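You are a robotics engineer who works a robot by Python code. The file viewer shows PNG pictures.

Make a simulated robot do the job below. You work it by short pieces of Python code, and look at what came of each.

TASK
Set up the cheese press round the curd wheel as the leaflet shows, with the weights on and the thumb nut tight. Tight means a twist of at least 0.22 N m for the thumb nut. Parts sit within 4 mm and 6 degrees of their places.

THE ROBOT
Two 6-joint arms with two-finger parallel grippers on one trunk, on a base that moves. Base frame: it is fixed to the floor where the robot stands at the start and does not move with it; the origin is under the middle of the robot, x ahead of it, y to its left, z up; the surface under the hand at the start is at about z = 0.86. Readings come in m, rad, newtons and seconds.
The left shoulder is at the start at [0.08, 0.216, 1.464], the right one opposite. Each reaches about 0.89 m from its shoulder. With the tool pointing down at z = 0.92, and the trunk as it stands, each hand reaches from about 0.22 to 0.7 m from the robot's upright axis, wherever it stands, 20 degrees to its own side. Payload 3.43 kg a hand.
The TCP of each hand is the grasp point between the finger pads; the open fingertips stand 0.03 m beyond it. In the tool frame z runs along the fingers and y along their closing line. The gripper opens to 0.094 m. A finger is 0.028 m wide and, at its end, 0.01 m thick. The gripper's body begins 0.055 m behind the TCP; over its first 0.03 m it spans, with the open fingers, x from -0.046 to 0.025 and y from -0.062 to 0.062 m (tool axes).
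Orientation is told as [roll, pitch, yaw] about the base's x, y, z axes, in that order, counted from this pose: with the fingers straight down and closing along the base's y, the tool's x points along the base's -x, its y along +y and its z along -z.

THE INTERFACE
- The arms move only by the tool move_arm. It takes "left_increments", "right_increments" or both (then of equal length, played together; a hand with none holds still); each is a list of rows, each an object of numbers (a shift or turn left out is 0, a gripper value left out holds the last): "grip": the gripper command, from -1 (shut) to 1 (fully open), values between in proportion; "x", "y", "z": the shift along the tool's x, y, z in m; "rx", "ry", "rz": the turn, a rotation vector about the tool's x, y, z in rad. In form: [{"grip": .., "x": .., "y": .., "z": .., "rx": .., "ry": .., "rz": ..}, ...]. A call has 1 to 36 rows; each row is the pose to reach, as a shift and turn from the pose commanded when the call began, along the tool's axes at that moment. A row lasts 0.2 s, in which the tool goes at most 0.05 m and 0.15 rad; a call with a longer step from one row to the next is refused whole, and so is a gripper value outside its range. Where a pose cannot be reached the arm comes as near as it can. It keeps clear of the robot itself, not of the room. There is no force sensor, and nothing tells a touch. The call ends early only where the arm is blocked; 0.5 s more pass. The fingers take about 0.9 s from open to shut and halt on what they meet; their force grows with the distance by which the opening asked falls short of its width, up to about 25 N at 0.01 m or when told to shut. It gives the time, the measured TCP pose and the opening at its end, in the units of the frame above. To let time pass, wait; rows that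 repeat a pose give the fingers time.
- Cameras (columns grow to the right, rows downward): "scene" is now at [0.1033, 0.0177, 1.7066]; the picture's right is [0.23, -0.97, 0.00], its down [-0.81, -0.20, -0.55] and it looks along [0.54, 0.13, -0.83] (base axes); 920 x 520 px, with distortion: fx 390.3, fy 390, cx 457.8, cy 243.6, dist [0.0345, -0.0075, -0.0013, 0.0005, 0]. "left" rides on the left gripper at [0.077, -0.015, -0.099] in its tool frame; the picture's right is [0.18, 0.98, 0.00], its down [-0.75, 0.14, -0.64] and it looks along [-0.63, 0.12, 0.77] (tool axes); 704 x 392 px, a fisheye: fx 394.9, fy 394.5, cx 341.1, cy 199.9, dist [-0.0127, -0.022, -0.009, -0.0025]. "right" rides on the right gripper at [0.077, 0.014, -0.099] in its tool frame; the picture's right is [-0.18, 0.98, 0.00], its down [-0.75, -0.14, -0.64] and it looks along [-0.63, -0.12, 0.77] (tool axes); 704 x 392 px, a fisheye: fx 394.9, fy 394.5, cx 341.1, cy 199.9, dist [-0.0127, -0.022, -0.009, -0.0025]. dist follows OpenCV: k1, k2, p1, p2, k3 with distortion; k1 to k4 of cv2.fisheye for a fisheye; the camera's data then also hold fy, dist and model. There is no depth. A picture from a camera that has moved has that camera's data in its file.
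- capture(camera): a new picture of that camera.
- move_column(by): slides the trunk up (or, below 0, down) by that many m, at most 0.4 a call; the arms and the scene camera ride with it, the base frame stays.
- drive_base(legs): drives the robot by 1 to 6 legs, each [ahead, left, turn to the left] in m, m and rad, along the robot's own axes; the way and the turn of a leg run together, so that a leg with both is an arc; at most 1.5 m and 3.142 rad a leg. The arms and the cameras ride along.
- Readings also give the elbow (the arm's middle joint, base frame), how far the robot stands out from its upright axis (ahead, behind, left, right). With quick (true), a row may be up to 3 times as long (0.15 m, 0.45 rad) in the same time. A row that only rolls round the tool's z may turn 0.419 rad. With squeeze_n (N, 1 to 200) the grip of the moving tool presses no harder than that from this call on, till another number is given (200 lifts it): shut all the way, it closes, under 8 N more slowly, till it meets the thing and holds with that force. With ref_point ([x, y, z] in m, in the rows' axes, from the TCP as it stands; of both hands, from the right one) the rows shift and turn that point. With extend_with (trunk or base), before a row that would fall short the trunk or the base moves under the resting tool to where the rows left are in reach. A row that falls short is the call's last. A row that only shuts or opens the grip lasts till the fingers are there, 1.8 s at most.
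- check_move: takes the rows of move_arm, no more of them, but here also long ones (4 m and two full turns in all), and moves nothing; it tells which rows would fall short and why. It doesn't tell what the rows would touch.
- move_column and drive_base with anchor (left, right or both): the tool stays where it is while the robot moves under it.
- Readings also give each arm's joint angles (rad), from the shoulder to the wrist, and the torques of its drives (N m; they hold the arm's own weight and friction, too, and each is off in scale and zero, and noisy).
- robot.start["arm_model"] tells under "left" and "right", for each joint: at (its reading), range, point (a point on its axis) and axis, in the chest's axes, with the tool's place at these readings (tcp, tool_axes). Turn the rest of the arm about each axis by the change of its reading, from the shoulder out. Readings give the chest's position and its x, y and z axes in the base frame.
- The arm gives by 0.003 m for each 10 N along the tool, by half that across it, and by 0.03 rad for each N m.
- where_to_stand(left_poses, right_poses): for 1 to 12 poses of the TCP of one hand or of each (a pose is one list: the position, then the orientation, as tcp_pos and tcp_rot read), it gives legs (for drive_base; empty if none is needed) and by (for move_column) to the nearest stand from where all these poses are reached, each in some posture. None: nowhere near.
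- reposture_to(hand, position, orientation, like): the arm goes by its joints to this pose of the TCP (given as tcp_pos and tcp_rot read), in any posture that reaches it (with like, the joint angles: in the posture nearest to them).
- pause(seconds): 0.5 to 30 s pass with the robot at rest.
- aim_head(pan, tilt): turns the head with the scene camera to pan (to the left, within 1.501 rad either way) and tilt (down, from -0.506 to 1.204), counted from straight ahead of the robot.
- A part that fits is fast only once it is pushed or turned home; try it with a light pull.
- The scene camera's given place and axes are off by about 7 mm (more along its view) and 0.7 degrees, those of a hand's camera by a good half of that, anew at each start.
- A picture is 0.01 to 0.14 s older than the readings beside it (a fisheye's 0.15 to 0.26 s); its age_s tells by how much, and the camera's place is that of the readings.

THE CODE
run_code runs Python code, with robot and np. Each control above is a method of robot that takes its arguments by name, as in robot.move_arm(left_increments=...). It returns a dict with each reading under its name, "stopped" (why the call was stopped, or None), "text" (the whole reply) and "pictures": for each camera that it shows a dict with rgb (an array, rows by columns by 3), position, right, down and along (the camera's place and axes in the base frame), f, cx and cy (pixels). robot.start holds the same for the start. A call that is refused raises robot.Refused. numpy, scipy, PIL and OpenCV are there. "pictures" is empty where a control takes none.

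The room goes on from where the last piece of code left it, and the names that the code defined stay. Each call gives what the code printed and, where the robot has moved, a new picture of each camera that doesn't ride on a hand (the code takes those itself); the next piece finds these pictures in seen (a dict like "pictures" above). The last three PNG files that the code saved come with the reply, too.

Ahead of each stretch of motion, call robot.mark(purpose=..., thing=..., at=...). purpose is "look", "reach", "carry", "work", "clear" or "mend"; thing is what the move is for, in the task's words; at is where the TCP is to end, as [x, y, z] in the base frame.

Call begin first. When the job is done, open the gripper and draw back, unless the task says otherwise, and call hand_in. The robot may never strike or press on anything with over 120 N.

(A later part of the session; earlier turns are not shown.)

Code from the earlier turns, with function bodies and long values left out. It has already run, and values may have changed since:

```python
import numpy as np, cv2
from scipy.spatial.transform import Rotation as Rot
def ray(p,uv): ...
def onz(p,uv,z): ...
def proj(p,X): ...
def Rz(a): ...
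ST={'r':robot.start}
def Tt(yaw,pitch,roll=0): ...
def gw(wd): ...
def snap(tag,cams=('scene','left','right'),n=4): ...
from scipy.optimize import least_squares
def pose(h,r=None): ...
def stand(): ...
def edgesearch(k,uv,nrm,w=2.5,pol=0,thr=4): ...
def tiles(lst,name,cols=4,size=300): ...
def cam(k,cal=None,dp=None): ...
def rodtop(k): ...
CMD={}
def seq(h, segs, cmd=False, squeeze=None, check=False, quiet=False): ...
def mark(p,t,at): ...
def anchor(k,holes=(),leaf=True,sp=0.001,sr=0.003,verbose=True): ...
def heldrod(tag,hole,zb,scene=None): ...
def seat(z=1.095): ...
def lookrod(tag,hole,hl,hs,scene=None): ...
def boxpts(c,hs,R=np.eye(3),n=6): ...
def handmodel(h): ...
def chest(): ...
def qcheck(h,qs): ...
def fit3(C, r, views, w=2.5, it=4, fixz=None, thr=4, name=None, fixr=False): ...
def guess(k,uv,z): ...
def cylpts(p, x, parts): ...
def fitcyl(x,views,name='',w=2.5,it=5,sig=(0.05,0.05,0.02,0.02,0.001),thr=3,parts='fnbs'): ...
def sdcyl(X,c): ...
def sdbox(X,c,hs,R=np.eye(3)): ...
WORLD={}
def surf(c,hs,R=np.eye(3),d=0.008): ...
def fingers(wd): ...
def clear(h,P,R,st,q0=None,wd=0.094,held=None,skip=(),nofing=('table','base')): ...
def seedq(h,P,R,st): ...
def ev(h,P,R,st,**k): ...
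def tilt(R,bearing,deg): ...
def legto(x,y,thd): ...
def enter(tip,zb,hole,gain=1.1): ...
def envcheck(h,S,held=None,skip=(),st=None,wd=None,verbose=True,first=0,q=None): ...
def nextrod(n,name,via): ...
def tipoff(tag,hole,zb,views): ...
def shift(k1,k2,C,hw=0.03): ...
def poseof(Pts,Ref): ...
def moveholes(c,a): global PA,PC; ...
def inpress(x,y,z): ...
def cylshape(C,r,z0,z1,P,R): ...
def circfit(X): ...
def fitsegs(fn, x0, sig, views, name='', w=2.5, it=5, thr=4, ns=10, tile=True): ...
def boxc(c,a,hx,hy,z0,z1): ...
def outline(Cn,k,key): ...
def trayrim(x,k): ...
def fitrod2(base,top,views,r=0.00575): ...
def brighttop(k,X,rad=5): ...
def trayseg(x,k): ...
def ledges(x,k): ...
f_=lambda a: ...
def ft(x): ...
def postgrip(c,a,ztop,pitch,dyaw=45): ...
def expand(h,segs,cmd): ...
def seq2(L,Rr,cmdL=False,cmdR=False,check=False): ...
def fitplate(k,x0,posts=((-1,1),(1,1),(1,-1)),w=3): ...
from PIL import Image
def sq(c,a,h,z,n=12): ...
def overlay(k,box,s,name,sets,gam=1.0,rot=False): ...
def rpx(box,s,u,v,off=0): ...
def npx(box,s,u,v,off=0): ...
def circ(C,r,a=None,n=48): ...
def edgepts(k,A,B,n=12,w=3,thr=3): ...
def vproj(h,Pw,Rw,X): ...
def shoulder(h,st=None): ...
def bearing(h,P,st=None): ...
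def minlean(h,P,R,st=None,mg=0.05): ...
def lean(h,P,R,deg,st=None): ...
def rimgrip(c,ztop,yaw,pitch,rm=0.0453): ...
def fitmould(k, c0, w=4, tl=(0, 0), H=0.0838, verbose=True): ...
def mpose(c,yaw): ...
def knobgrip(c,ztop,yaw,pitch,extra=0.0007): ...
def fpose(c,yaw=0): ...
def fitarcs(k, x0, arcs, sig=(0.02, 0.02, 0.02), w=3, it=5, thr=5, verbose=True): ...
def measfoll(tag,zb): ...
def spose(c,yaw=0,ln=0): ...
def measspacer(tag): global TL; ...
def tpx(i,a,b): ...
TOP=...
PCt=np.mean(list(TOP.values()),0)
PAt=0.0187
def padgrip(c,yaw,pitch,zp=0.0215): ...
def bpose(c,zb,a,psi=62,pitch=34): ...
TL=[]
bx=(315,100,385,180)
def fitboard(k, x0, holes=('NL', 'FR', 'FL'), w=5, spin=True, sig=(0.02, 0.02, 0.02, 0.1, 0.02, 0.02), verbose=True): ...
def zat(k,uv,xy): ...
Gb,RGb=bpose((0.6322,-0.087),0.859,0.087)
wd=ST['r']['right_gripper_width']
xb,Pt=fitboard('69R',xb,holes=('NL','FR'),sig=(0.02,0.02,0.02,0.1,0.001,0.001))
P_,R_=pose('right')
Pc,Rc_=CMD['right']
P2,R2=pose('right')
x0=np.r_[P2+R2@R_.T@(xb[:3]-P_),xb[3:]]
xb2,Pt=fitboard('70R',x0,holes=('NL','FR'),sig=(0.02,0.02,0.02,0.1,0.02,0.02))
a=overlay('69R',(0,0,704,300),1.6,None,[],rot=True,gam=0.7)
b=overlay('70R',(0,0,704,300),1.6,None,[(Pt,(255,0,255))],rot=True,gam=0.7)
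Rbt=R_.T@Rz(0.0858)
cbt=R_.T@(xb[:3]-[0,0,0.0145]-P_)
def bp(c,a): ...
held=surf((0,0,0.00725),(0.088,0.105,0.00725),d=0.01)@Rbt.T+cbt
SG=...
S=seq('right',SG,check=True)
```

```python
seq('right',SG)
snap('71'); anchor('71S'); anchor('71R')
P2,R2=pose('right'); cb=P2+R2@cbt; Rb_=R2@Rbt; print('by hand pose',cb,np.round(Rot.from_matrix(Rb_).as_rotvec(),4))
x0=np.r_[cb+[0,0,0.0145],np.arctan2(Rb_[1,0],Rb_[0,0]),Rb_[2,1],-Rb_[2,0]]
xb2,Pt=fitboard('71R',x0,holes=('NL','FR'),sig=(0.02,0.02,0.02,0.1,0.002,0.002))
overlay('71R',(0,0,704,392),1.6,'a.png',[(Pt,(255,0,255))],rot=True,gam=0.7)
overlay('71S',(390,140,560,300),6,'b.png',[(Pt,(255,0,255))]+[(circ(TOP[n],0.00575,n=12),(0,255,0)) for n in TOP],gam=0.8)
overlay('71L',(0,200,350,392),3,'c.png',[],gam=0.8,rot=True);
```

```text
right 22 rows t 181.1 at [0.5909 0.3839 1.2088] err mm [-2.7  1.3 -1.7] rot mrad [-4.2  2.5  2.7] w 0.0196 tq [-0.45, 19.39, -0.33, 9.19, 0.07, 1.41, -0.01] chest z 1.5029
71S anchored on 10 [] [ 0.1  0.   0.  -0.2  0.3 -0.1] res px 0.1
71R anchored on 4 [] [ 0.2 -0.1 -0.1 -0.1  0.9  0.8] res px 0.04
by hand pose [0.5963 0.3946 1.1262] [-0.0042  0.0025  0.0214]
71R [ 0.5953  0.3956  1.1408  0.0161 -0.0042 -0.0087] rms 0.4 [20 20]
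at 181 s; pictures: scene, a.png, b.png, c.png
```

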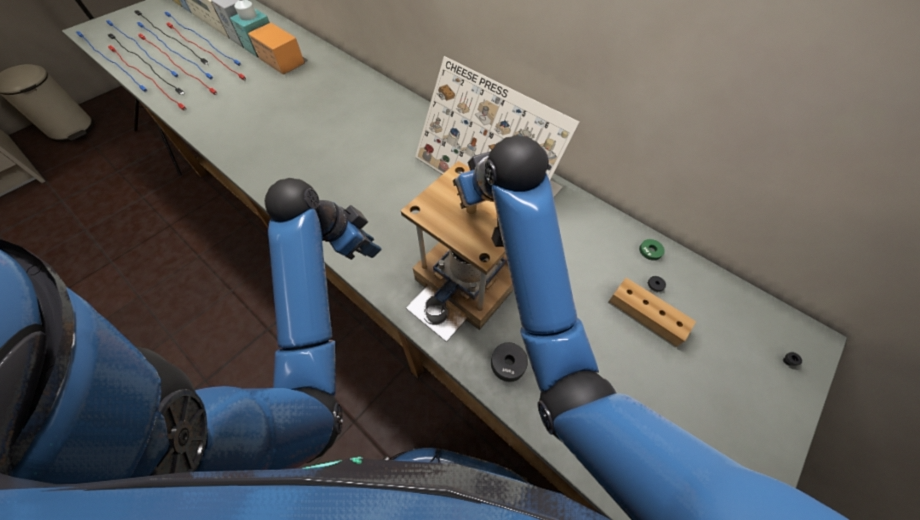

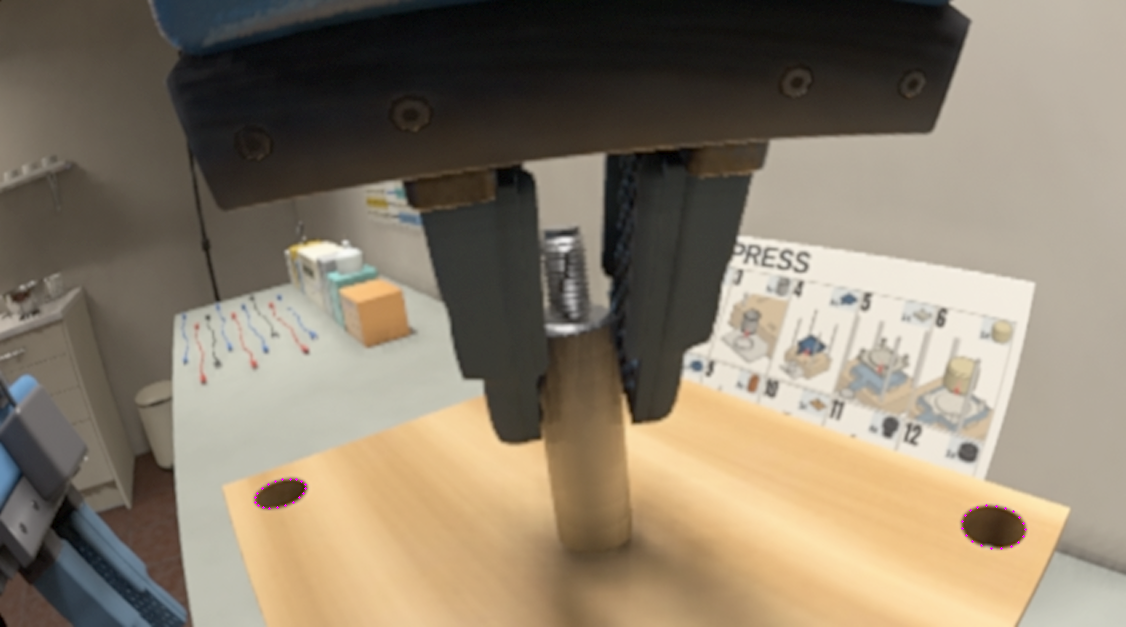

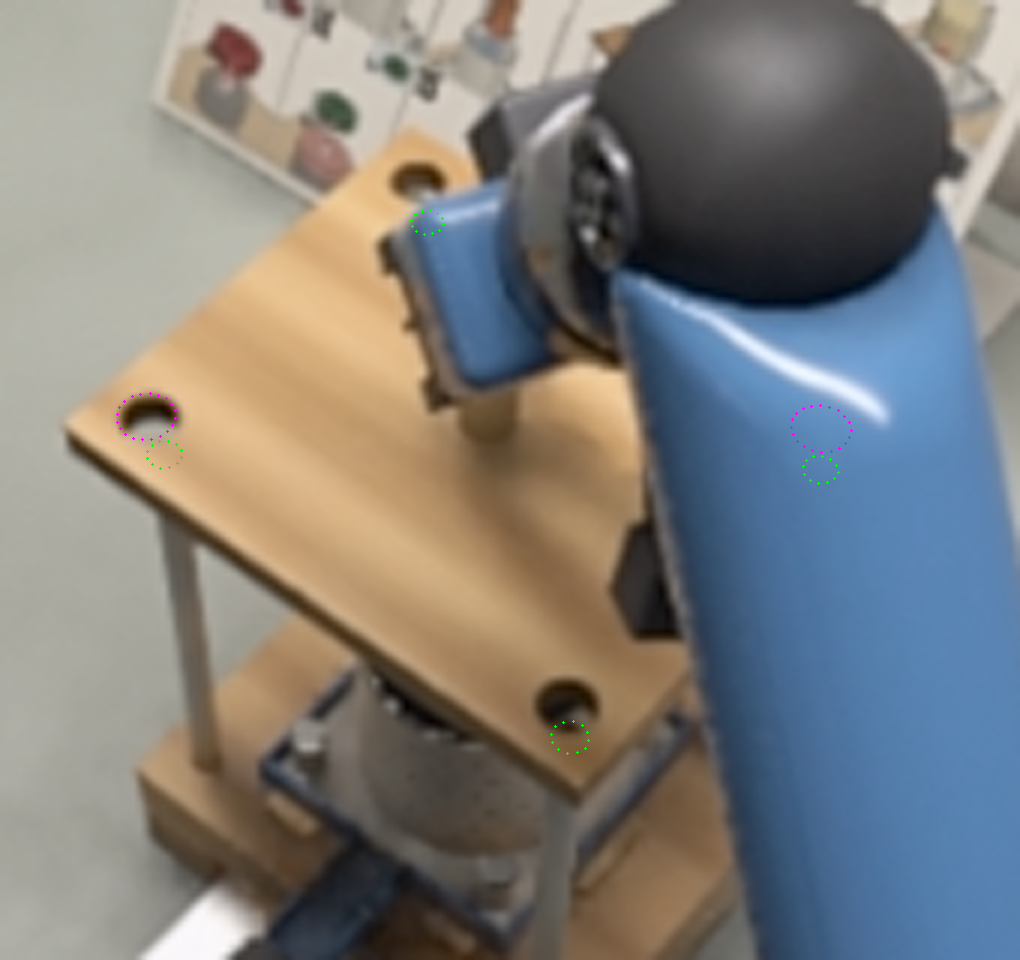

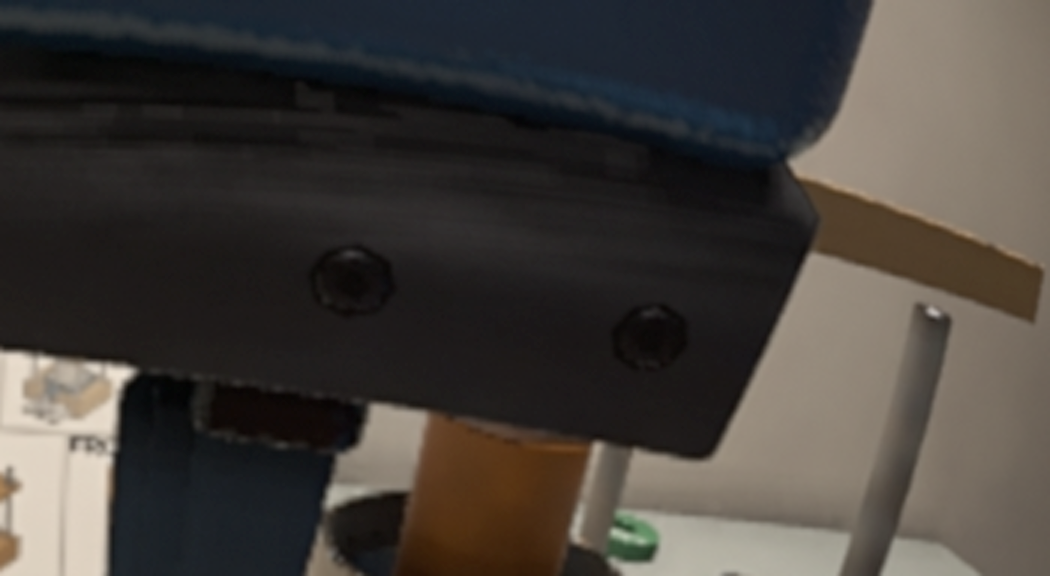

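```python
xb3,Pt=fitboard('71S',x0,holes=('NL','FL','NR'),w=2,sig=(0.02,0.02,0.0005,0.1,0.002,0.002))
p=cam('71L')
for z in(1.1262,): 
    print('L: NR corner bottom', zat('71L',rpx((0,200,350,392),3,1035,321),(0.5963-0.088+0.0022,0.3946-0.105-0.0019)),'top',zat('71L',rpx((0,200,350,392),3,1043,269),(0.5963-0.088+0.0022,0.3946-0.105-0.0019)))
    print('L: rod top',zat('71L',rpx((0,200,350,392),3,934,308),TOP['NR'][:2]))
print('need',np.round((PCt[:2]-xb3[:2])*1000,1),np.round((PCt[:2]-cb[:2])*1000,1),np.round((PCt[:2]-xb2[:2])*1000,1), PAt-xb3[3])
```

```text
71S [ 0.5957  0.394   1.1409  0.0253 -0.003   0.0017] rms 0.08 [17 18 20]
L: NR corner bottom [0.5102 0.2875 1.128 ] top [0.5106 0.2878 1.1415]
L: rod top [0.5326 0.3066 1.1205]
need [ 3.6 -0.4] [ 2.9 -0.9] [ 4.  -1.9] -0.006577380261906629
at 181 s; pictures: none, as the robot has not moved
```

```python
Pc,Rc_=CMD['right']
seq('right',[('p',[(Pc+[0.0034,-0.0008,-0.004],Rc_)],dict(v=0.004)),('w',1)],cmd=True)
def measboard(tag):
    snap(tag); anchor(tag+'S'); anchor(tag+'R')
    P2,R2=pose('right'); cb=P2+R2@cbt; Rb_=R2@Rbt; print('by hand pose',cb,np.round(Rot.from_matrix(Rb_).as_rotvec(),4))
    x0=np.r_[cb+[0,0,0.0145],np.arctan2(Rb_[1,0],Rb_[0,0]),Rb_[2,1],-Rb_[2,0]]
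    xb2,Pt=fitboard(tag+'R',x0,holes=('NL','FR'),sig=(0.02,0.02,0.02,0.1,0.002,0.002))
    xb3,_=fitboard(tag+'S',x0,holes=('NL','FL','NR'),w=2,sig=(0.02,0.02,0.0005,0.1,0.002,0.002))
    print('need',np.round((PCt[:2]-xb3[:2])*1000,1),np.round((PCt[:2]-cb[:2])*1000,1),np.round((PCt[:2]-xb2[:2])*1000,1))
    overlay(tag+'R',(0,0,704,250),1.6,'a.png',[],rot=True,gam=0.7)
    overlay(tag+'S',(390,150,530,290),6,'b.png',[],gam=0.8)
measboard('72')
```

```text
right 4 rows t 182.1 at [0.5931 0.3833 1.2059] err mm [-3.9  1.5 -0.6] rot mrad [-3.3  3.2  2.4] w 0.0196 tq [0.06, 20.01, -0.63, 8.71, 0.07, 1.55, -0.09] chest z 1.5029
72S anchored on 10 [] [ 0.1  0.   0.  -0.2  0.2 -0.1] res px 0.11
72R anchored on 4 [] [-0.  -0.6 -0.1  2.6 -0.2  1.1] res px 0.04
by hand pose [0.5985 0.3941 1.1234] [-0.0033  0.0032  0.0211]
72R [ 0.5976  0.3944  1.137   0.018  -0.0034 -0.0053] rms 0.38 [20 20]
72S [ 0.5971  0.3922  1.1379  0.0264 -0.0031  0.003 ] rms 0.11 [18 18 20]
need [2.2 1.4] [ 0.8 -0.4] [ 1.6 -0.7]
at 182 s; pictures: scene, a.png, b.png
```

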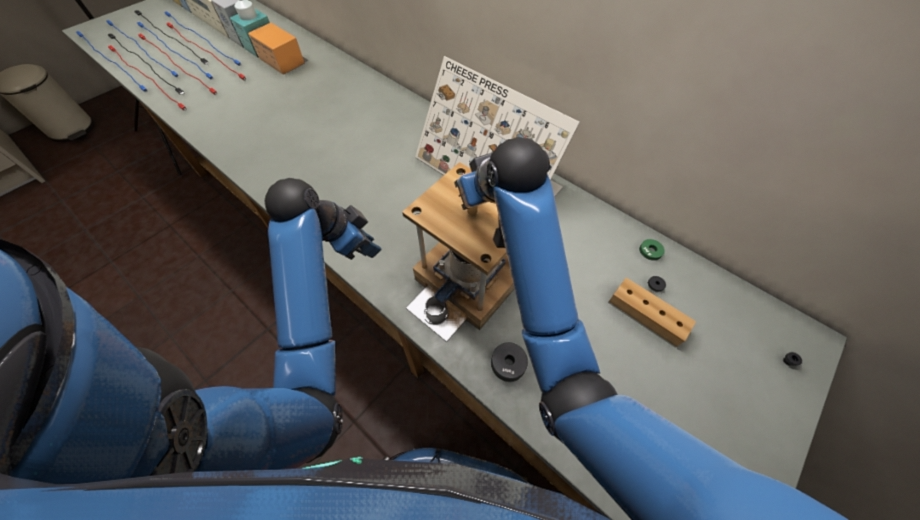

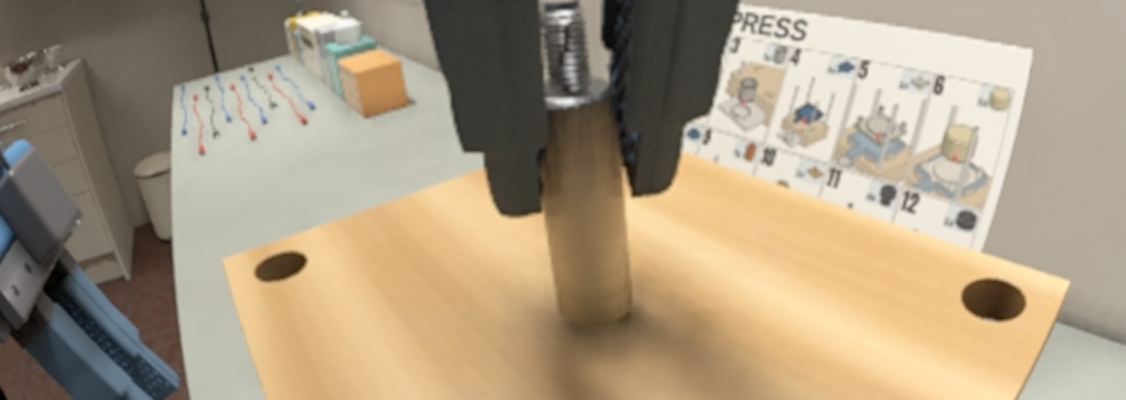

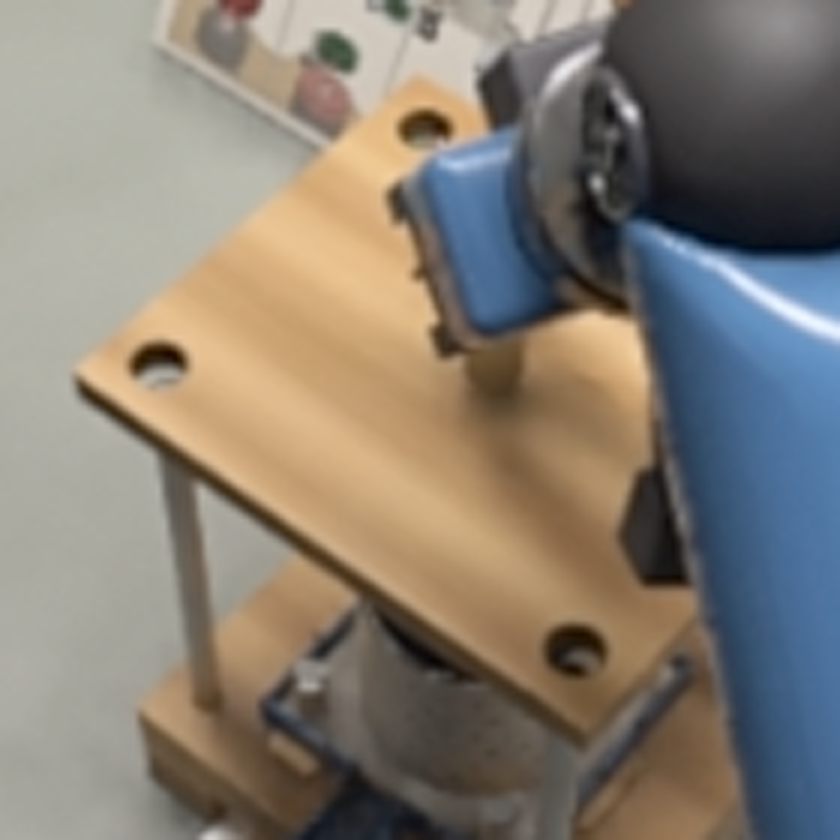

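```python
Pc,Rc_=CMD['right']
seq('right',[('p',[(Pc+[0.0012,0,-0.002],Rc_),(Pc+[0.0012,0,-0.012],Rc_)],dict(v=0.005,blend=0.001)),('w',1)],cmd=True)
r=ST['r']; P2,R2=pose('right')
ok=r['right_joint torques'][3]>8.0 and (P2-CMD['right'][0])[2]<0.0015
print(ok)
if ok:
    Pc,Rc_=CMD['right']
    seq('right',[('p',[(Pc+[0,0,-0.02],Rc_)],dict(v=0.01)),('w',1)],cmd=True)
measboard('73')
```

```text
right 5 rows t 183.2 at [0.5948 0.3828 1.1922] err mm [-3.4  1.  -2.3] rot mrad [-3.4  3.1  4. ] w 0.0196 tq [-0.09, 19.43, -0.47, 9.48, 0.12, 1.53, -0.04] chest z 1.5029
True
right 5 rows t 184.3 at [0.5943 0.3842 1.173 ] err mm [-3.9  2.4 -1.6] rot mrad [-3.5  1.2  3.7] w 0.0196 tq [0.28, 18.78, -0.3, 9.13, 0.06, 1.58, 0.0] chest z 1.5029
73S anchored on 12 [] [ 0.1  0.1  0.  -0.3  0.2  0.1] res px 0.05
73R anchored on 5 [] [ 0.1 -0.5 -1.2  0.6 -1.9  1.6] res px 0.18
by hand pose [0.5998 0.3949 1.0904] [-0.0035  0.0012  0.0224]
73R [ 0.5989  0.3943  1.1044  0.0216 -0.0038  0.0005] rms 0.36 [16 16]
73S [ 0.5993  0.3932  1.1048  0.025  -0.0044  0.0013] rms 0.14 [20 20 19]
need [-0.1  0.4] [-0.6 -1.3] [ 0.3 -0.6]
at 184 s; pictures: scene, a.png, b.png
```

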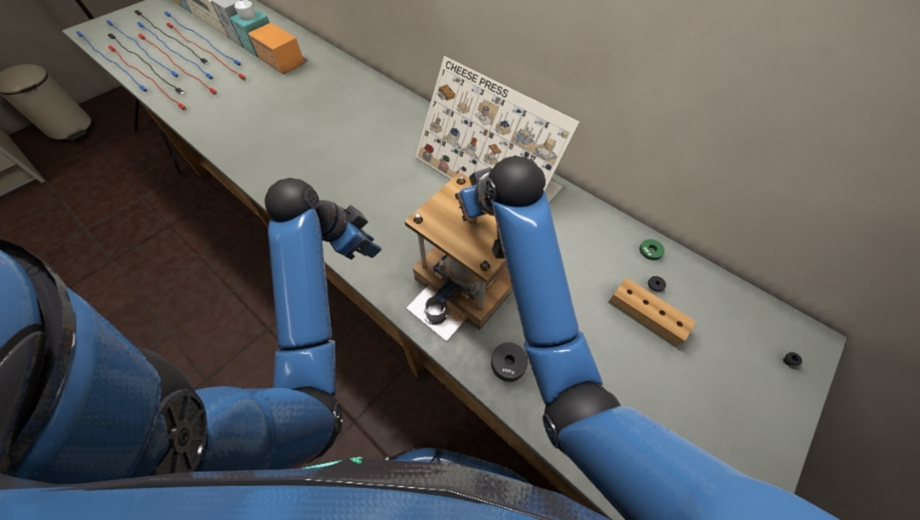

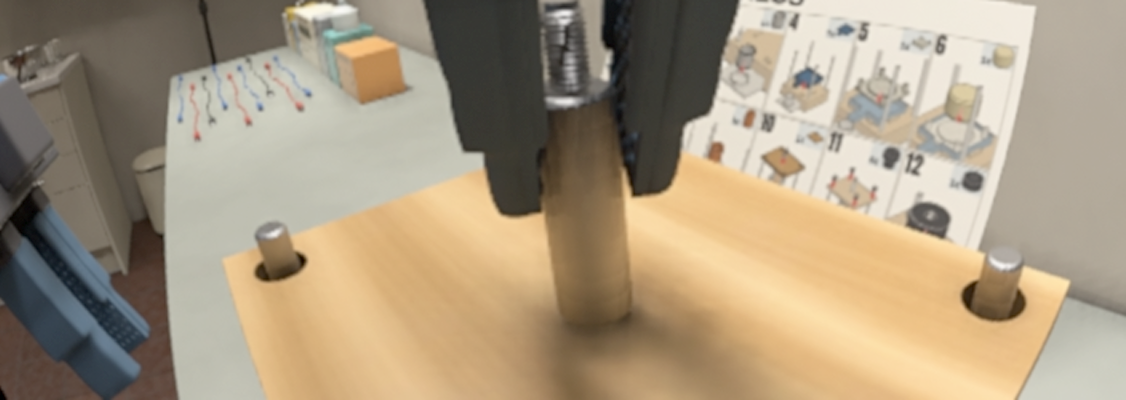

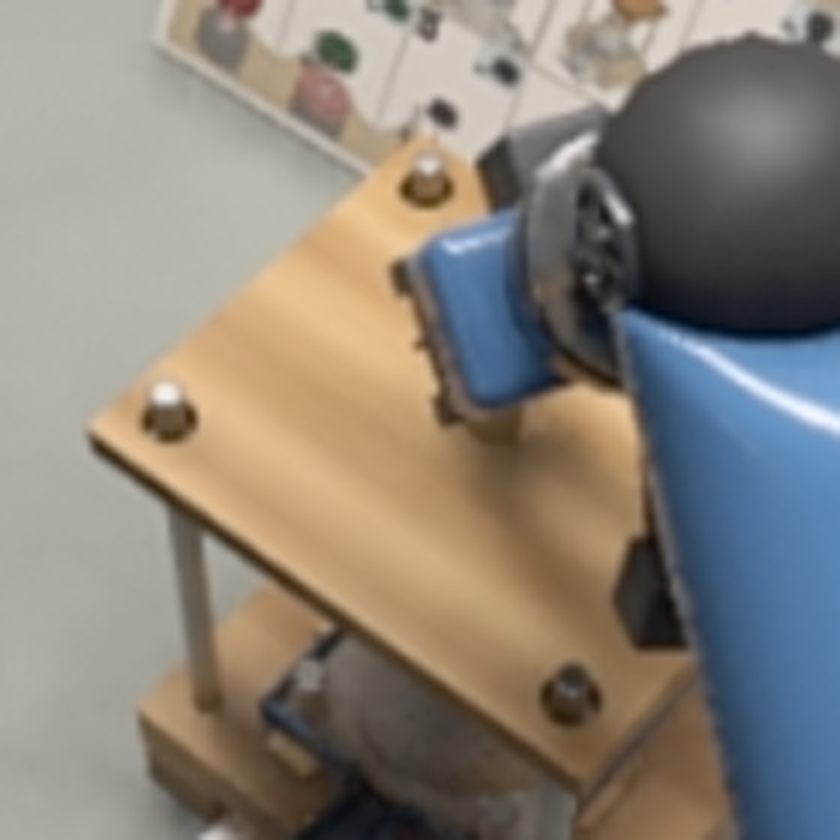

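```python
Pc,Rc_=CMD['right']
seq('right',[('p',[(Pc+[0.0002,-0.0003,-0.0365],Rc_)],dict(v=0.01)),('w',1)],cmd=True)
measboard('74')
overlay('74L',(0,150,300,330),4,'c.png',[],gam=0.7,rot=True);
```

```text
right 6 rows t 185.7 at [0.5925 0.3825 1.1377] err mm [-5.9  1.  -0.3] rot mrad [ 0.4 -1.7  3. ] w 0.0196 tq [-0.52, 15.39, -0.25, 7.45, -0.02, 0.9, 0.0] chest z 1.503
74S anchored on 16 [] [ 0.   0.1  0.  -0.3  0.2  0.1] res px 0.11
74R anchored on 6 [] [-0.3 -0.1  0.1  1.2 -0.6 -0.4] res px 0.04
by hand pose [0.5983 0.3936 1.0552] [ 0.0004 -0.0017  0.0217]
74R [ 0.5985  0.3936  1.0691  0.0246  0.0001 -0.0024] rms 0.36 [16 16]
74S [ 0.5991  0.3932  1.0699  0.0253  0.0007 -0.0017] rms 0.21 [18 19 17]
need [0.2 0.5] [1.  0.1] [0.7 0. ]
at 186 s; pictures: scene, a.png, b.png, c.png
```

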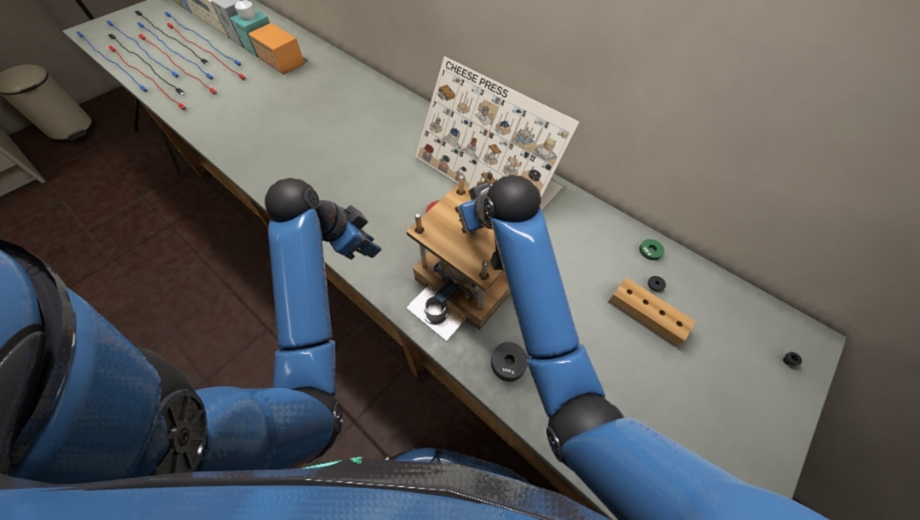

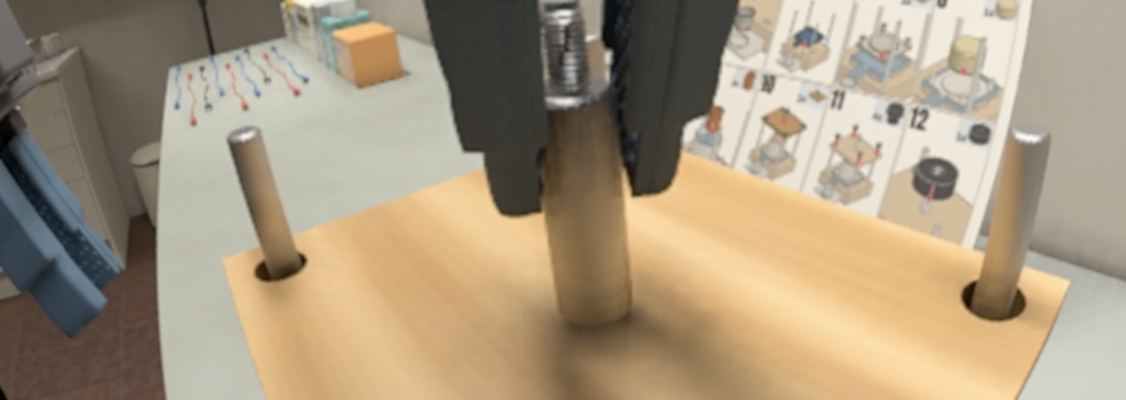

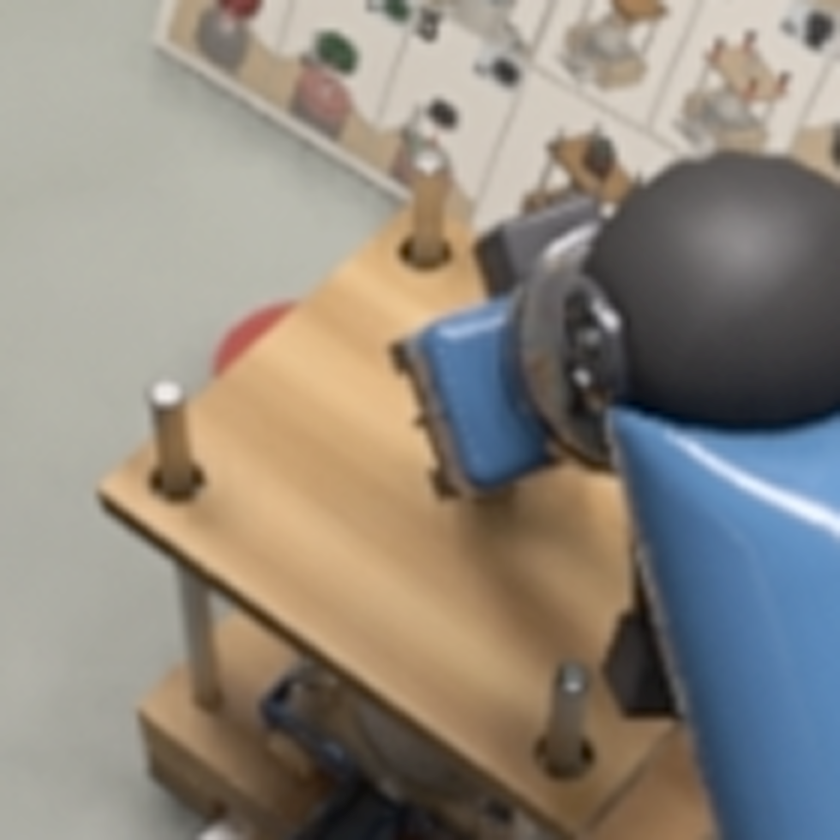

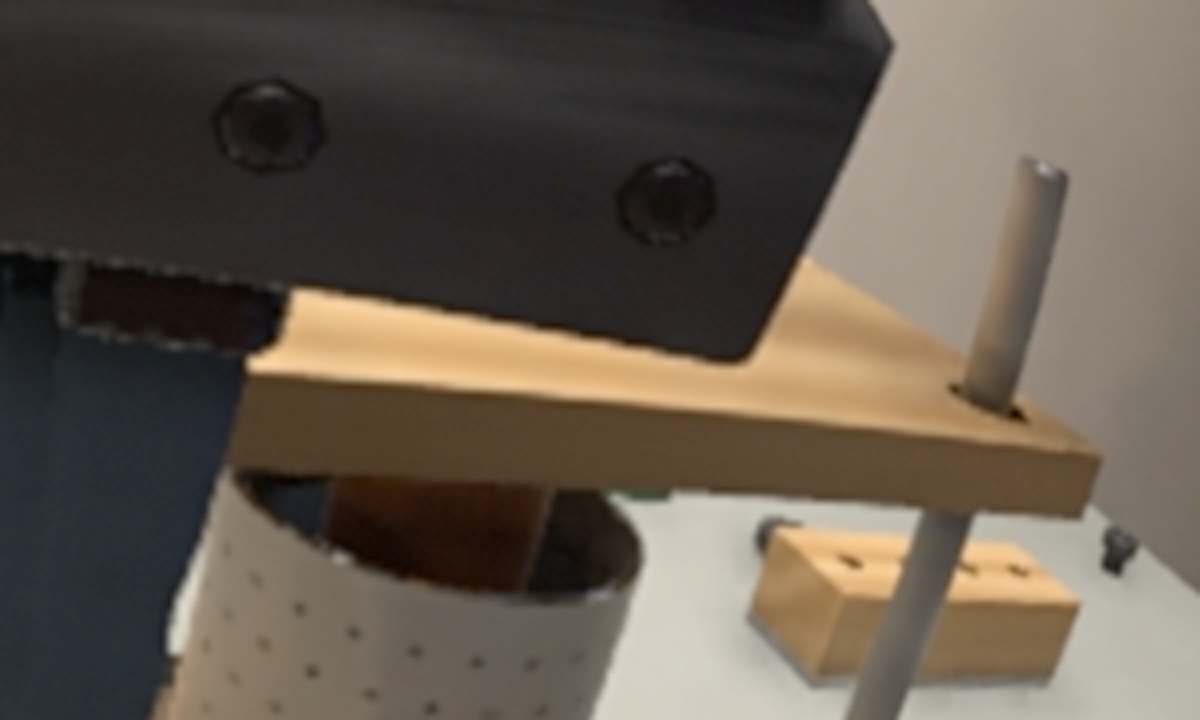

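```python
WORLD['board']=('b',np.array([0.5988,0.3934,1.062]),np.array([0.088,0.105,0.0075]),Rz(0.024))
WORLD['spindle']=('c',(0.5988,0.3934,1.131,0.0097,1.06)); WORLD['stud']=('c',(0.5988,0.3934,1.151,0.005,1.13))
BU=dict(A=(0.753,0.33),B=(0.908,-0.267),C=(0.48,-0.131),D=(0.467,-0.217))
lst=[]
for n,ks in dict(A=('45R','54R','53R'),B=('47R','46R','40R'),C=('61R','62R'),D=('61R','62R')).items():
    for k in ks:
        X=np.r_[BU[n],0.872]; u=proj(cam(k),X); d=np.linalg.norm(X-cam(k)['position']); lst.append((k,u,0.028/d*400,None,k+n))
tiles(lst,'a.png',5,360)
```

```text
at 186 s; pictures: a.png
```

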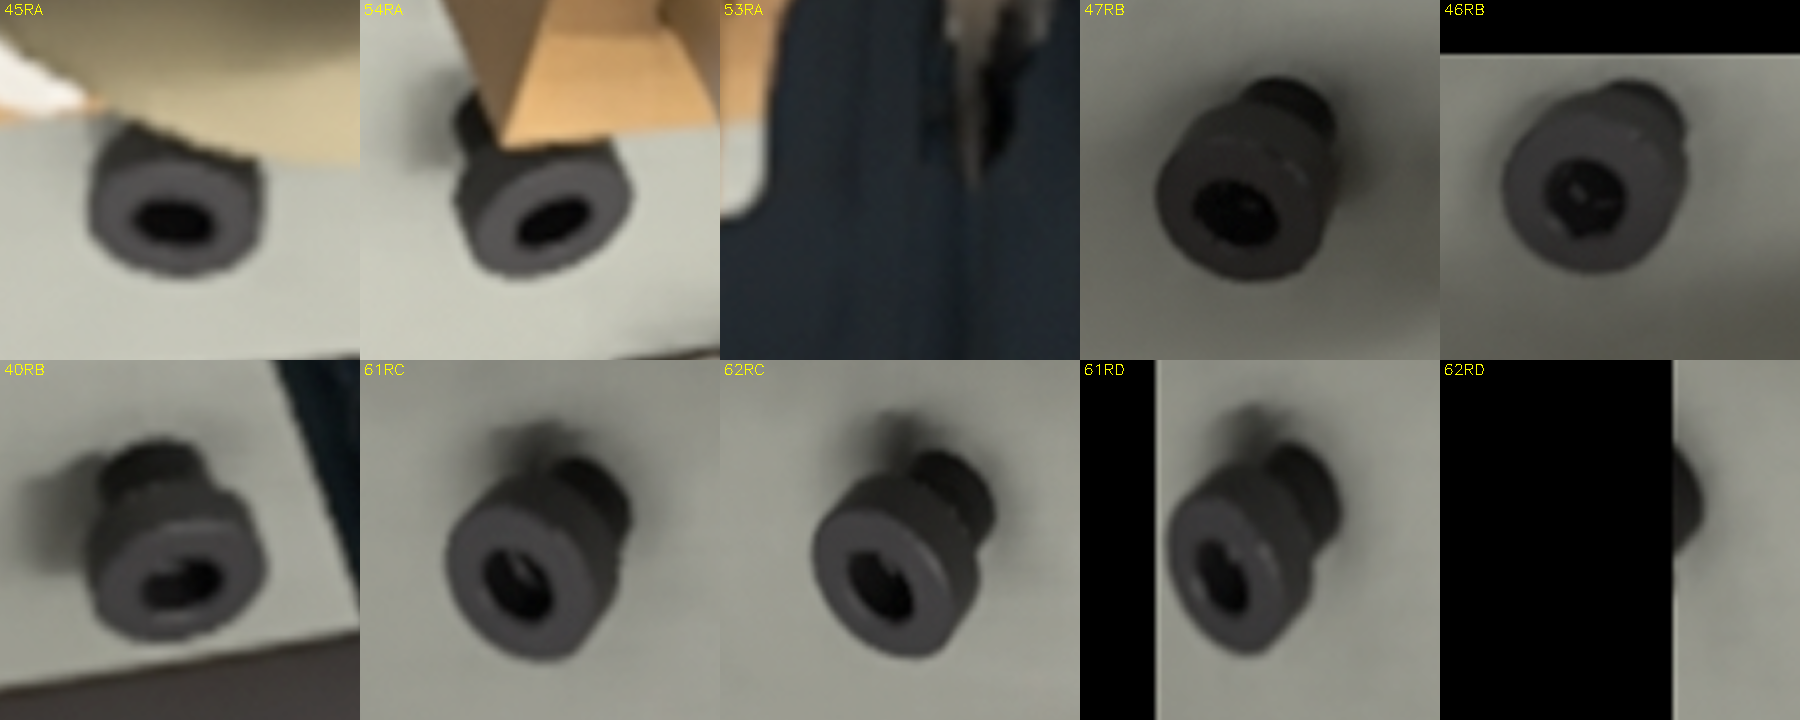

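```python
BG=dict(H=0.025,hf=0.011,rf=0.0135,rs=0.0088,rb=0.0063)
def bushpts(p,c,g,d=0,parts='fsbh'):
    # c: centre of the top face
    L=[];pol=[]
    x=np.array([c[0],c[1],c[2]-0.0005,g['rf'],c[2]-g['hf']])
    A,B=cylpts(p,x,'fs' if 'f' in parts else 's'); L.append((A,B))
    o=np.array(p['position']); a0=np.degrees(np.arctan2(o[1]-c[1],o[0]-c[0]))
    an=a0+np.r_[np.linspace(-85,-55,4),np.linspace(55,85,4)]; L.append((circ((c[0],c[1],x[4]),g['rf'],an),circ((c[0],c[1],x[4]),g['rf'],an+0.5)))
    if 'b' in parts:
        an=a0+np.linspace(-80,80,14); L.append((circ((c[0],c[1],c[2]-g['H']),g['rs'],an),circ((c[0],c[1],c[2]-g['H']),g['rs'],an+0.5)))
    if 'h' in parts:
        an=np.linspace(0,360,20,endpoint=False); L.append((circ(c,g['rb'],an),circ(c,g['rb'],an+0.5)))
    return np.vstack([a for a,b in L]),np.vstack([b for a,b in L])
def fitbush(c0,views,free=(),w=3,zs=0.002,name='',parts='fsbh'):
    x0=np.r_[c0,[BG[f] for f in free]]; x=x0.copy(); G=lambda y:dict(BG,**dict(zip(free,y[3:])))
    for t in range(6):
        D=[]
        for k in views:
            p=cam(k); A,B=bushpts(p,x[:3],G(x),parts=parts); uv=proj(p,A); tg=proj(p,B)-uv; n=np.c_[tg[:,1],-tg[:,0]]; n/=np.linalg.norm(n,axis=1,keepdims=True)
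            off,ok,st=edgesearch(k,uv,n,w if t<4 else 1.5,0,4); D.append((p,ok,(uv+n*off[:,None])[ok],n[ok]))
        f=lambda y:np.concatenate([((proj(p,bushpts(p,y[:3],G(y),parts=parts)[0][ok])-E)*n).sum(1) for p,ok,E,n in D]+[(y-x0)/np.r_[0.03,0.03,zs,[0.003]*len(free)]])
        o=least_squares(f,x,loss='cauchy',f_scale=0.5,x_scale=0.001); x=o.x
    print(name,np.round(x,4),'rms',round(float(np.sqrt(np.median(o.fun**2))*1.48),2),[int(d[1].sum()) for d in D])
    for k in views:
        uv=proj(cam(k),bushpts(cam(k),x[:3],G(x),parts=parts)[0]); c=(uv.max(0)+uv.min(0))/2; TL.append((k,c,max(10,np.abs(uv-c).max()*1.4),uv,k+' '+name))
    return x
TL=[]
def guess(k,n,a,b):
    for kk,u,half,_,lab in lst:
        if lab==k+n: return onz(cam(k),(u[0]-half+a/360*2*half,u[1]-half+b/360*2*half),0.884)
fr=('H','hf','rf','rs','rb')
for k,n,a,b in (('47R','B',157,212),('46R','B',146,197),('40R','B',182,226),('61R','C',158,225),('62R','C',161,226),('61R','D',143,218)):
    x=fitbush(guess(k,n,a,b),[k],free=fr,zs=0.0001,name=n)
tiles(TL,'a.png',3,400)
print(guess('45R','A',175,222),guess('54R','A',194,222))
```

```text
B [ 0.9055 -0.2653  0.884   0.023   0.0095  0.0135  0.0089  0.0067] rms 0.16 [76]
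B [ 0.9041 -0.2672  0.884   0.0216  0.0086  0.0137  0.0095  0.0066] rms 0.14 [78]
B [ 0.9038 -0.2682  0.884   0.0228  0.0086  0.0137  0.0088  0.0062] rms 0.22 [77]
C [ 0.4806 -0.1288  0.884   0.0231  0.0085  0.0136  0.0086  0.0064] rms 0.2 [78]
C [ 0.4799 -0.1273  0.884   0.0226  0.0087  0.0134  0.0087  0.0063] rms 0.17 [77]
D [ 0.4658 -0.2152  0.884   0.0227  0.0086  0.0135  0.0088  0.0061] rms 0.13 [73]
[0.7492 0.3311 0.884 ] [0.748  0.3263 0.884 ]
at 186 s; pictures: a.png
```

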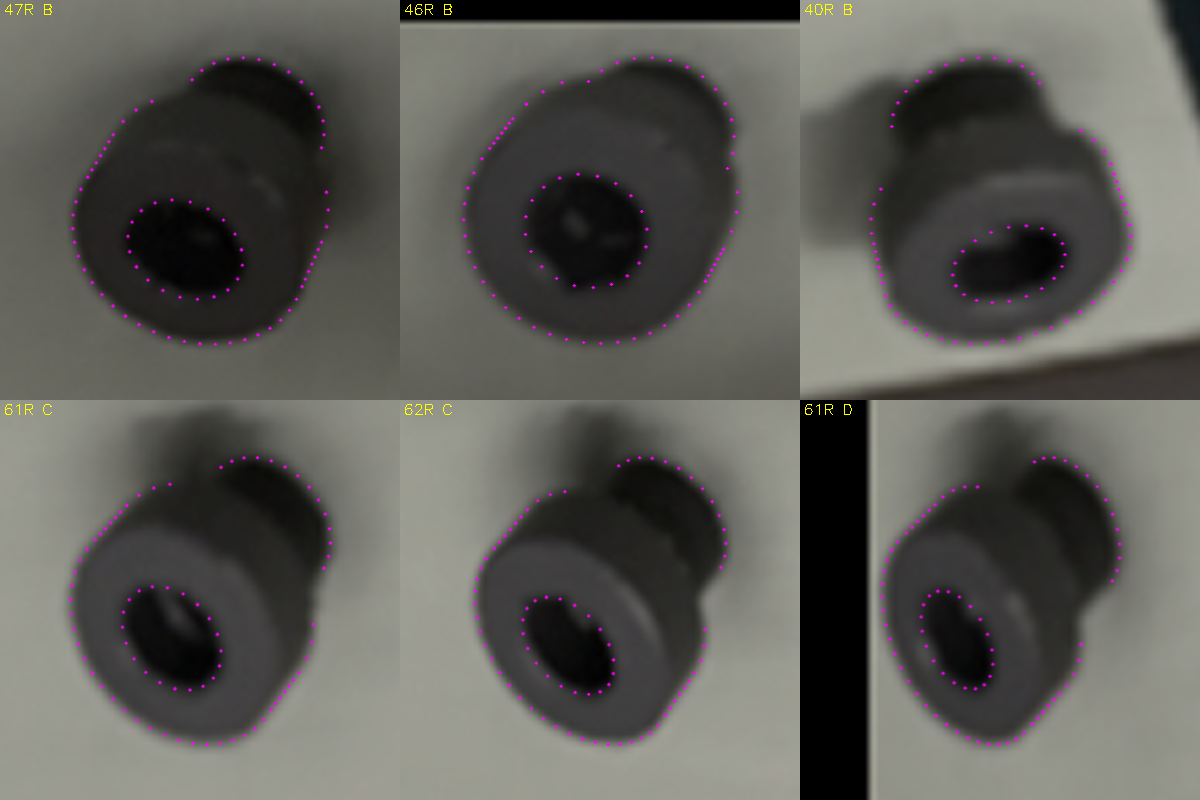

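```python
BG.update(H=0.023,hf=0.009,rf=0.0136,rs=0.0088,rb=0.0064)
BU=dict(A=np.array([0.751,0.3295,0.882]),B=np.array([0.9055,-0.267,0.882]),C=np.array([0.481,-0.1295,0.882]),D=np.array([0.467,-0.218,0.882]))
for n in BU: WORLD['bush'+n]=('c',(*BU[n],0.0136,0.859))
def bushgrip(c,yaw,pitch,xg=0.005,zg=0.0275):
    R=Tt(yaw,pitch); return np.array(c,float)-[0,0,0.0045]-R@[xg,0,zg],R
def evs(h,Pg,Rg,st=None,**k):
    o=ev(h,Pg,Rg,st or stand(),**k); return '%s%.2f/%d(J2 %.2f,y%d,J4 %.2f)%s'%('' if o['e']<1e-3 else '!',o['mg'],o['clr']*1000,o['q'][1],o['yaw'],o['q'][3],o['who'] if o['clr']<0.02 else '')
print('A')
for pitch in (26,30,34):
    for yaw in (75,85,95): print(pitch,yaw,evs('right',*bushgrip(BU['A'],yaw,pitch),wd=0.044,skip=('bushA',)),'| FL',[evs('right',*bushgrip(np.r_[TOP['FL'][:2],z],yaw,pitch),wd=0.03,skip=('rFL','board')) for z in (1.15,1.078)])
print('B')
for pitch in (20,25,30): print(pitch,evs('right',*bushgrip(BU['B'],-12,pitch),wd=0.044,skip=('bushB',)))
for n in 'CD':
    print(n)
    for pitch in (20,28,36,44):
        print(pitch,[(yaw,evs('right',*bushgrip(BU[n],yaw,pitch),wd=0.044,skip=('bushC','bushD'))) for yaw in (-80,-100,-120)])
for n in ('NR','FR','NL'):
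    print(n)
    for pitch in (22,28,40):
        print(pitch,[(yaw,[evs('right',*bushgrip(np.r_[TOP[n][:2],z],yaw,pitch),wd=0.03,skip=('r'+n,'board')) for z in (1.152,1.078)]) for yaw in (30,60)])
```

```text
A
26 75 0.18/19(J2 0.82,y12,J4 0.22)rFR:hand | FL ['0.51/69(J2 0.81,y28,J4 1.11)', '0.70/19(J2 0.77,y28,J4 0.96)stud:hand']
26 85 !0.00/24(J2 0.93,y10,J4 0.03) | FL ['0.50/68(J2 0.84,y27,J4 1.06)', '0.69/25(J2 0.80,y27,J4 0.90)']
26 95 !0.00/28(J2 0.92,y9,J4 0.03) | FL ['0.49/67(J2 0.87,y25,J4 0.99)', '0.68/26(J2 0.85,y25,J4 0.81)']
30 75 0.41/19(J2 0.69,y11,J4 0.44)rFR:hand | FL ['0.55/62(J2 0.76,y28,J4 1.19)', '0.74/21(J2 0.72,y28,J4 1.04)']
30 85 !0.03/24(J2 0.88,y9,J4 0.06) | FL ['0.54/63(J2 0.79,y26,J4 1.14)', '0.73/19(J2 0.75,y26,J4 0.98)stud:hand']
30 95 !0.00/28(J2 0.91,y8,J4 0.03) | FL ['0.52/62(J2 0.83,y24,J4 1.06)', '0.70/22(J2 0.80,y24,J4 0.89)']
34 75 0.48/19(J2 0.64,y10,J4 0.52)rFR:hand | FL ['0.60/56(J2 0.71,y27,J4 1.25)', '0.79/16(J2 0.67,y27,J4 1.10)stud:hand']
34 85 !0.26/24(J2 0.76,y8,J4 0.29) | FL ['0.58/57(J2 0.74,y25,J4 1.20)', '0.77/12(J2 0.70,y25,J4 1.04)stud:hand']
34 95 !0.00/29(J2 0.89,y7,J4 0.03) | FL ['0.55/57(J2 0.79,y23,J4 1.11)', '0.74/13(J2 0.76,y23,J4 0.94)rFR:hand']
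B
20 0.41/89(J2 0.72,y-42,J4 0.45)
25 0.60/84(J2 0.61,y-42,J4 0.64)
30 0.71/78(J2 0.53,y-42,J4 0.75)
C
20 [(-80, '0.48/89(J2 -0.50,y-8,J4 1.97)'), (-100, '0.36/89(J2 -0.43,y-11,J4 1.93)'), (-120, '0.26/89(J2 -0.37,y-15,J4 1.89)')]
28 [(-80, '0.41/81(J2 -0.47,y0,J4 1.91)'), (-100, '0.26/81(J2 -0.38,y-3,J4 1.86)'), (-120, '0.16/81(J2 -0.31,y-9,J4 1.80)')]
36 [(-80, '0.31/64(J2 -0.43,y8,J4 1.83)'), (-100, '0.17/64(J2 -0.33,y2,J4 1.76)'), (-120, '0.06/64(J2 -0.24,y-5,J4 1.70)')]
44 [(-80, '0.22/44(J2 -0.38,y15,J4 1.73)'), (-100, '0.09/44(J2 -0.27,y6,J4 1.65)'), (-120, '!0.00/44(J2 -0.17,y-2,J4 1.57)')]
D
20 [(-80, '0.57/89(J2 -0.55,y-40,J4 1.99)'), (-100, '0.53/89(J2 -0.48,y-38,J4 1.96)'), (-120, '0.39/89(J2 -0.41,y-39,J4 1.91)')]
28 [(-80, '0.59/81(J2 -0.57,y-28,J4 1.96)'), (-100, '0.48/81(J2 -0.47,y-28,J4 1.91)'), (-120, '0.32/81(J2 -0.37,y-31,J4 1.85)')]
36 [(-80, '0.59/64(J2 -0.56,y-17,J4 1.90)'), (-100, '0.40/64(J2 -0.44,y-20,J4 1.84)'), (-120, '0.24/64(J2 -0.33,y-25,J4 1.76)')]
44 [(-80, '0.52/44(J2 -0.53,y-7,J4 1.82)'), (-100, '0.32/44(J2 -0.40,y-13,J4 1.75)'), (-120, '0.16/44(J2 -0.27,y-20,J4 1.66)')]
NR
22 [(30, ['0.00/76(J2 0.33,y40,J4 2.00)', '0.21/64(J2 0.23,y40,J4 1.89)']), (60, ['0.04/82(J2 0.30,y34,J4 2.05)', '0.26/69(J2 0.19,y34,J4 1.94)'])]
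28 [(30, ['0.09/77(J2 0.28,y41,J4 2.05)', '0.30/66(J2 0.17,y41,J4 1.93)']), (60, ['0.15/83(J2 0.23,y34,J4 2.12)', '0.38/71(J2 0.12,y34,J4 1.99)'])]
40 [(30, ['0.29/80(J2 0.16,y46,J4 2.11)', '0.50/69(J2 0.06,y46,J4 1.98)']), (60, ['0.36/85(J2 0.09,y34,J4 2.21)', '0.50/73(J2 -0.01,y34,J4 2.07)'])]
FR
22 [(30, ['0.14/71(J2 0.49,y25,J4 1.73)', '0.34/45(J2 0.41,y25,J4 1.62)']), (60, ['0.15/71(J2 0.48,y19,J4 1.75)', '0.35/58(J2 0.40,y19,J4 1.63)'])]
28 [(30, ['0.23/70(J2 0.43,y26,J4 1.80)', '0.43/36(J2 0.34,y26,J4 1.68)']), (60, ['0.25/72(J2 0.42,y19,J4 1.82)', '0.45/59(J2 0.33,y19,J4 1.70)'])]
40 [(30, ['0.44/69(J2 0.31,y28,J4 1.91)', '0.65/34(J2 0.22,y28,J4 1.77)']), (60, ['0.47/74(J2 0.29,y18,J4 1.93)', '0.68/59(J2 0.20,y18,J4 1.80)'])]
NL
22 [(30, ['0.26/73(J2 0.72,y46,J4 1.31)', '0.44/57(J2 0.66,y46,J4 1.18)']), (60, ['0.30/69(J2 0.67,y43,J4 1.42)', '0.49/45(J2 0.60,y43,J4 1.29)'])]
28 [(30, ['0.32/73(J2 0.67,y48,J4 1.38)', '0.50/61(J2 0.61,y48,J4 1.25)']), (60, ['0.38/69(J2 0.60,y43,J4 1.51)', '0.57/45(J2 0.53,y43,J4 1.38)'])]
40 [(30, ['0.46/75(J2 0.56,y51,J4 1.48)', '0.64/63(J2 0.51,y51,J4 1.33)']), (60, ['0.58/67(J2 0.46,y44,J4 1.65)', '0.78/45(J2 0.40,y44,J4 1.51)'])]
at 186 s; pictures: none, as the robot has not moved
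```

```python
for yaw in (15,25,40,55,65,72,105,115): print(yaw,[evs('right',*bushgrip(np.r_[TOP['FL'][:2],z],yaw,31),wd=0.036,skip=('rFL','board')) for z in (1.15,1.078)])
GA,RA=bushgrip(BU['A'],74,31); print(GA)
Pc,Rc_=CMD['right']
SG0=[('g',gw(0.04))]
HA=GA-RA[:,2]*0.045
SG=[('p',[(Pc+[-0.005,-0.01,0.055],Rc_),(np.array([0.69,0.30,1.195]),Tt(70,32)),(np.array([0.755,0.245,1.12]),RA,gw(0.046)),(GA-RA[:,2]*0.11+[0.012,0,0],RA),(HA,RA)],dict(blend=[0.015,0.04,0.04,0.03],v=0.04)),('w',1)]
S=seq('right',SG0+SG+[('p',[(GA,RA)])],cmd=True,check=True); envcheck('right',S,first=2)
```

```text
15 ['0.51/61(J2 0.86,y38,J4 1.00)', '0.70/14(J2 0.84,y38,J4 0.81)rNL:hand']
25 ['0.53/63(J2 0.81,y37,J4 1.10)', '0.72/19(J2 0.77,y37,J4 0.93)stud:hand']
40 ['0.56/61(J2 0.75,y34,J4 1.19)', '0.75/24(J2 0.71,y34,J4 1.04)']
55 ['0.58/55(J2 0.73,y31,J4 1.24)', '0.77/11(J2 0.69,y31,J4 1.09)stud:hand']
65 ['0.58/57(J2 0.73,y29,J4 1.23)', '0.77/11(J2 0.69,y29,J4 1.09)stud:hand']
72 ['0.57/59(J2 0.74,y28,J4 1.22)', '0.76/18(J2 0.70,y28,J4 1.07)spindle:hand']
105 ['0.50/64(J2 0.88,y23,J4 0.96)', '0.69/24(J2 0.86,y23,J4 0.76)']
115 ['0.49/65(J2 0.95,y22,J4 0.81)', '0.51/38(J2 0.97,y22,J4 0.54)']
[0.7483 0.32   0.9036]
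18 rows: every row is in reach
clearance 3 6 16 28 44 33 25 42 38 29 27 15 14 15 15 18 10 10 min 6.2 ('stud:fing/held', 2)
at 186 s; pictures: scene
```

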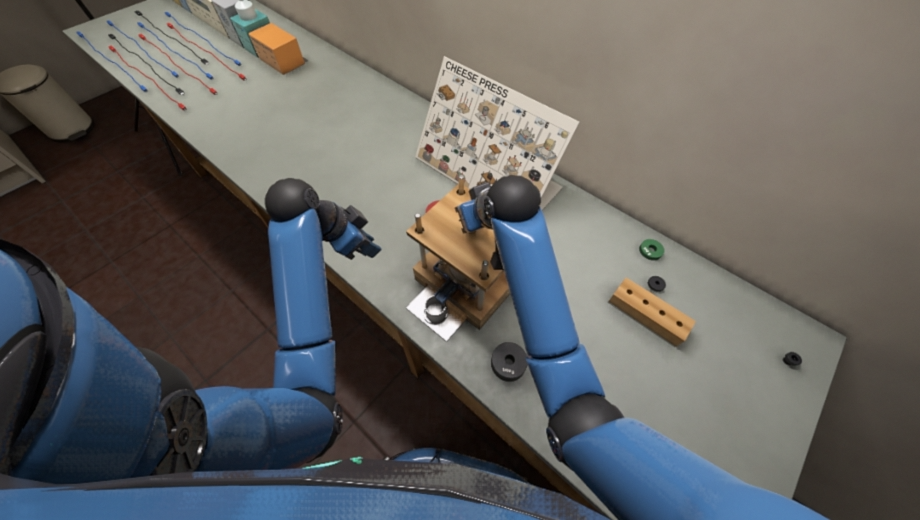

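```python
mark('clear','top board',Pc+[0,0,0.055])
seq('right',SG0,cmd=True)
Pm,Rm=pose('right')
SG=[('p',[(Pm+[-0.005,-0.01,0.058],Rm),(np.array([0.69,0.30,1.195]),Tt(70,32)),(np.array([0.765,0.235,1.12]),RA,gw(0.046)),(GA-RA[:,2]*0.11+[0.028,-0.012,0],RA),(HA+[0.006,0,0],RA)],dict(blend=[0.015,0.04,0.04,0.03],v=0.04)),('w',1)]
S=seq('right',SG,check=True); c=envcheck('right',S,first=2)
assert c>0.008
mark('reach','bush',GA)
seq('right',SG)
snap('75'); anchor('75S'); anchor('75R'); TL=[]
xa=fitbush(BU['A'],['75R'],w=6,zs=0.001,name='A')
xb3,_=fitboard('75S',(0.5988,0.3934,1.069,0.024,0,0),holes=('NL','FL','NR','FR'),w=2,sig=(0.02,0.02,0.0005,0.1,0.01,0.01))
overlay('75R',(0,0,704,392),1.5,'a.png',[(bushpts(cam('75R'),xa,BG)[0],(255,0,255))],rot=True,gam=0.7);
```

```text
right 1 rows t 186.4 at [0.5947 0.384  1.1375] err mm [-3.7  2.5 -0.5] rot mrad [ 1.4 -1.8  4.4] w 0.0394 tq [-0.08, 14.53, -0.41, 7.26, 0.02, 0.66, -0.03] chest z 1.5028
15 rows: every row is in reach
clearance 10 19 23 44 39 26 40 53 49 44 39 27 18 15 15 min 15.0 ('board:hand', 13)
right 15 rows t 191.1 at [0.748  0.2963 0.9405] err mm [ 0.1 -1.4 -1.7] rot mrad [ 1.2 -0.1 -1.4] w 0.0463 tq [-0.4, 16.41, -0.43, 7.28, 0.31, 0.43, -0.03] chest z 1.5028
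75S anchored on 18 [] [ 0.   0.   0.1 -0.3  0.2  0. ] res px 0.05
75R anchored on 3 [] [-0.4  0.3  0.   0.5 -1.5 -0.5] res px 0.08
A [0.752  0.3289 0.8826] rms 0.26 [78]
75S [ 0.5995  0.3936  1.0695  0.0258  0.0006 -0.0039] rms 0.26 [18 19 18 18]
at 191 s; pictures: scene, a.png
```

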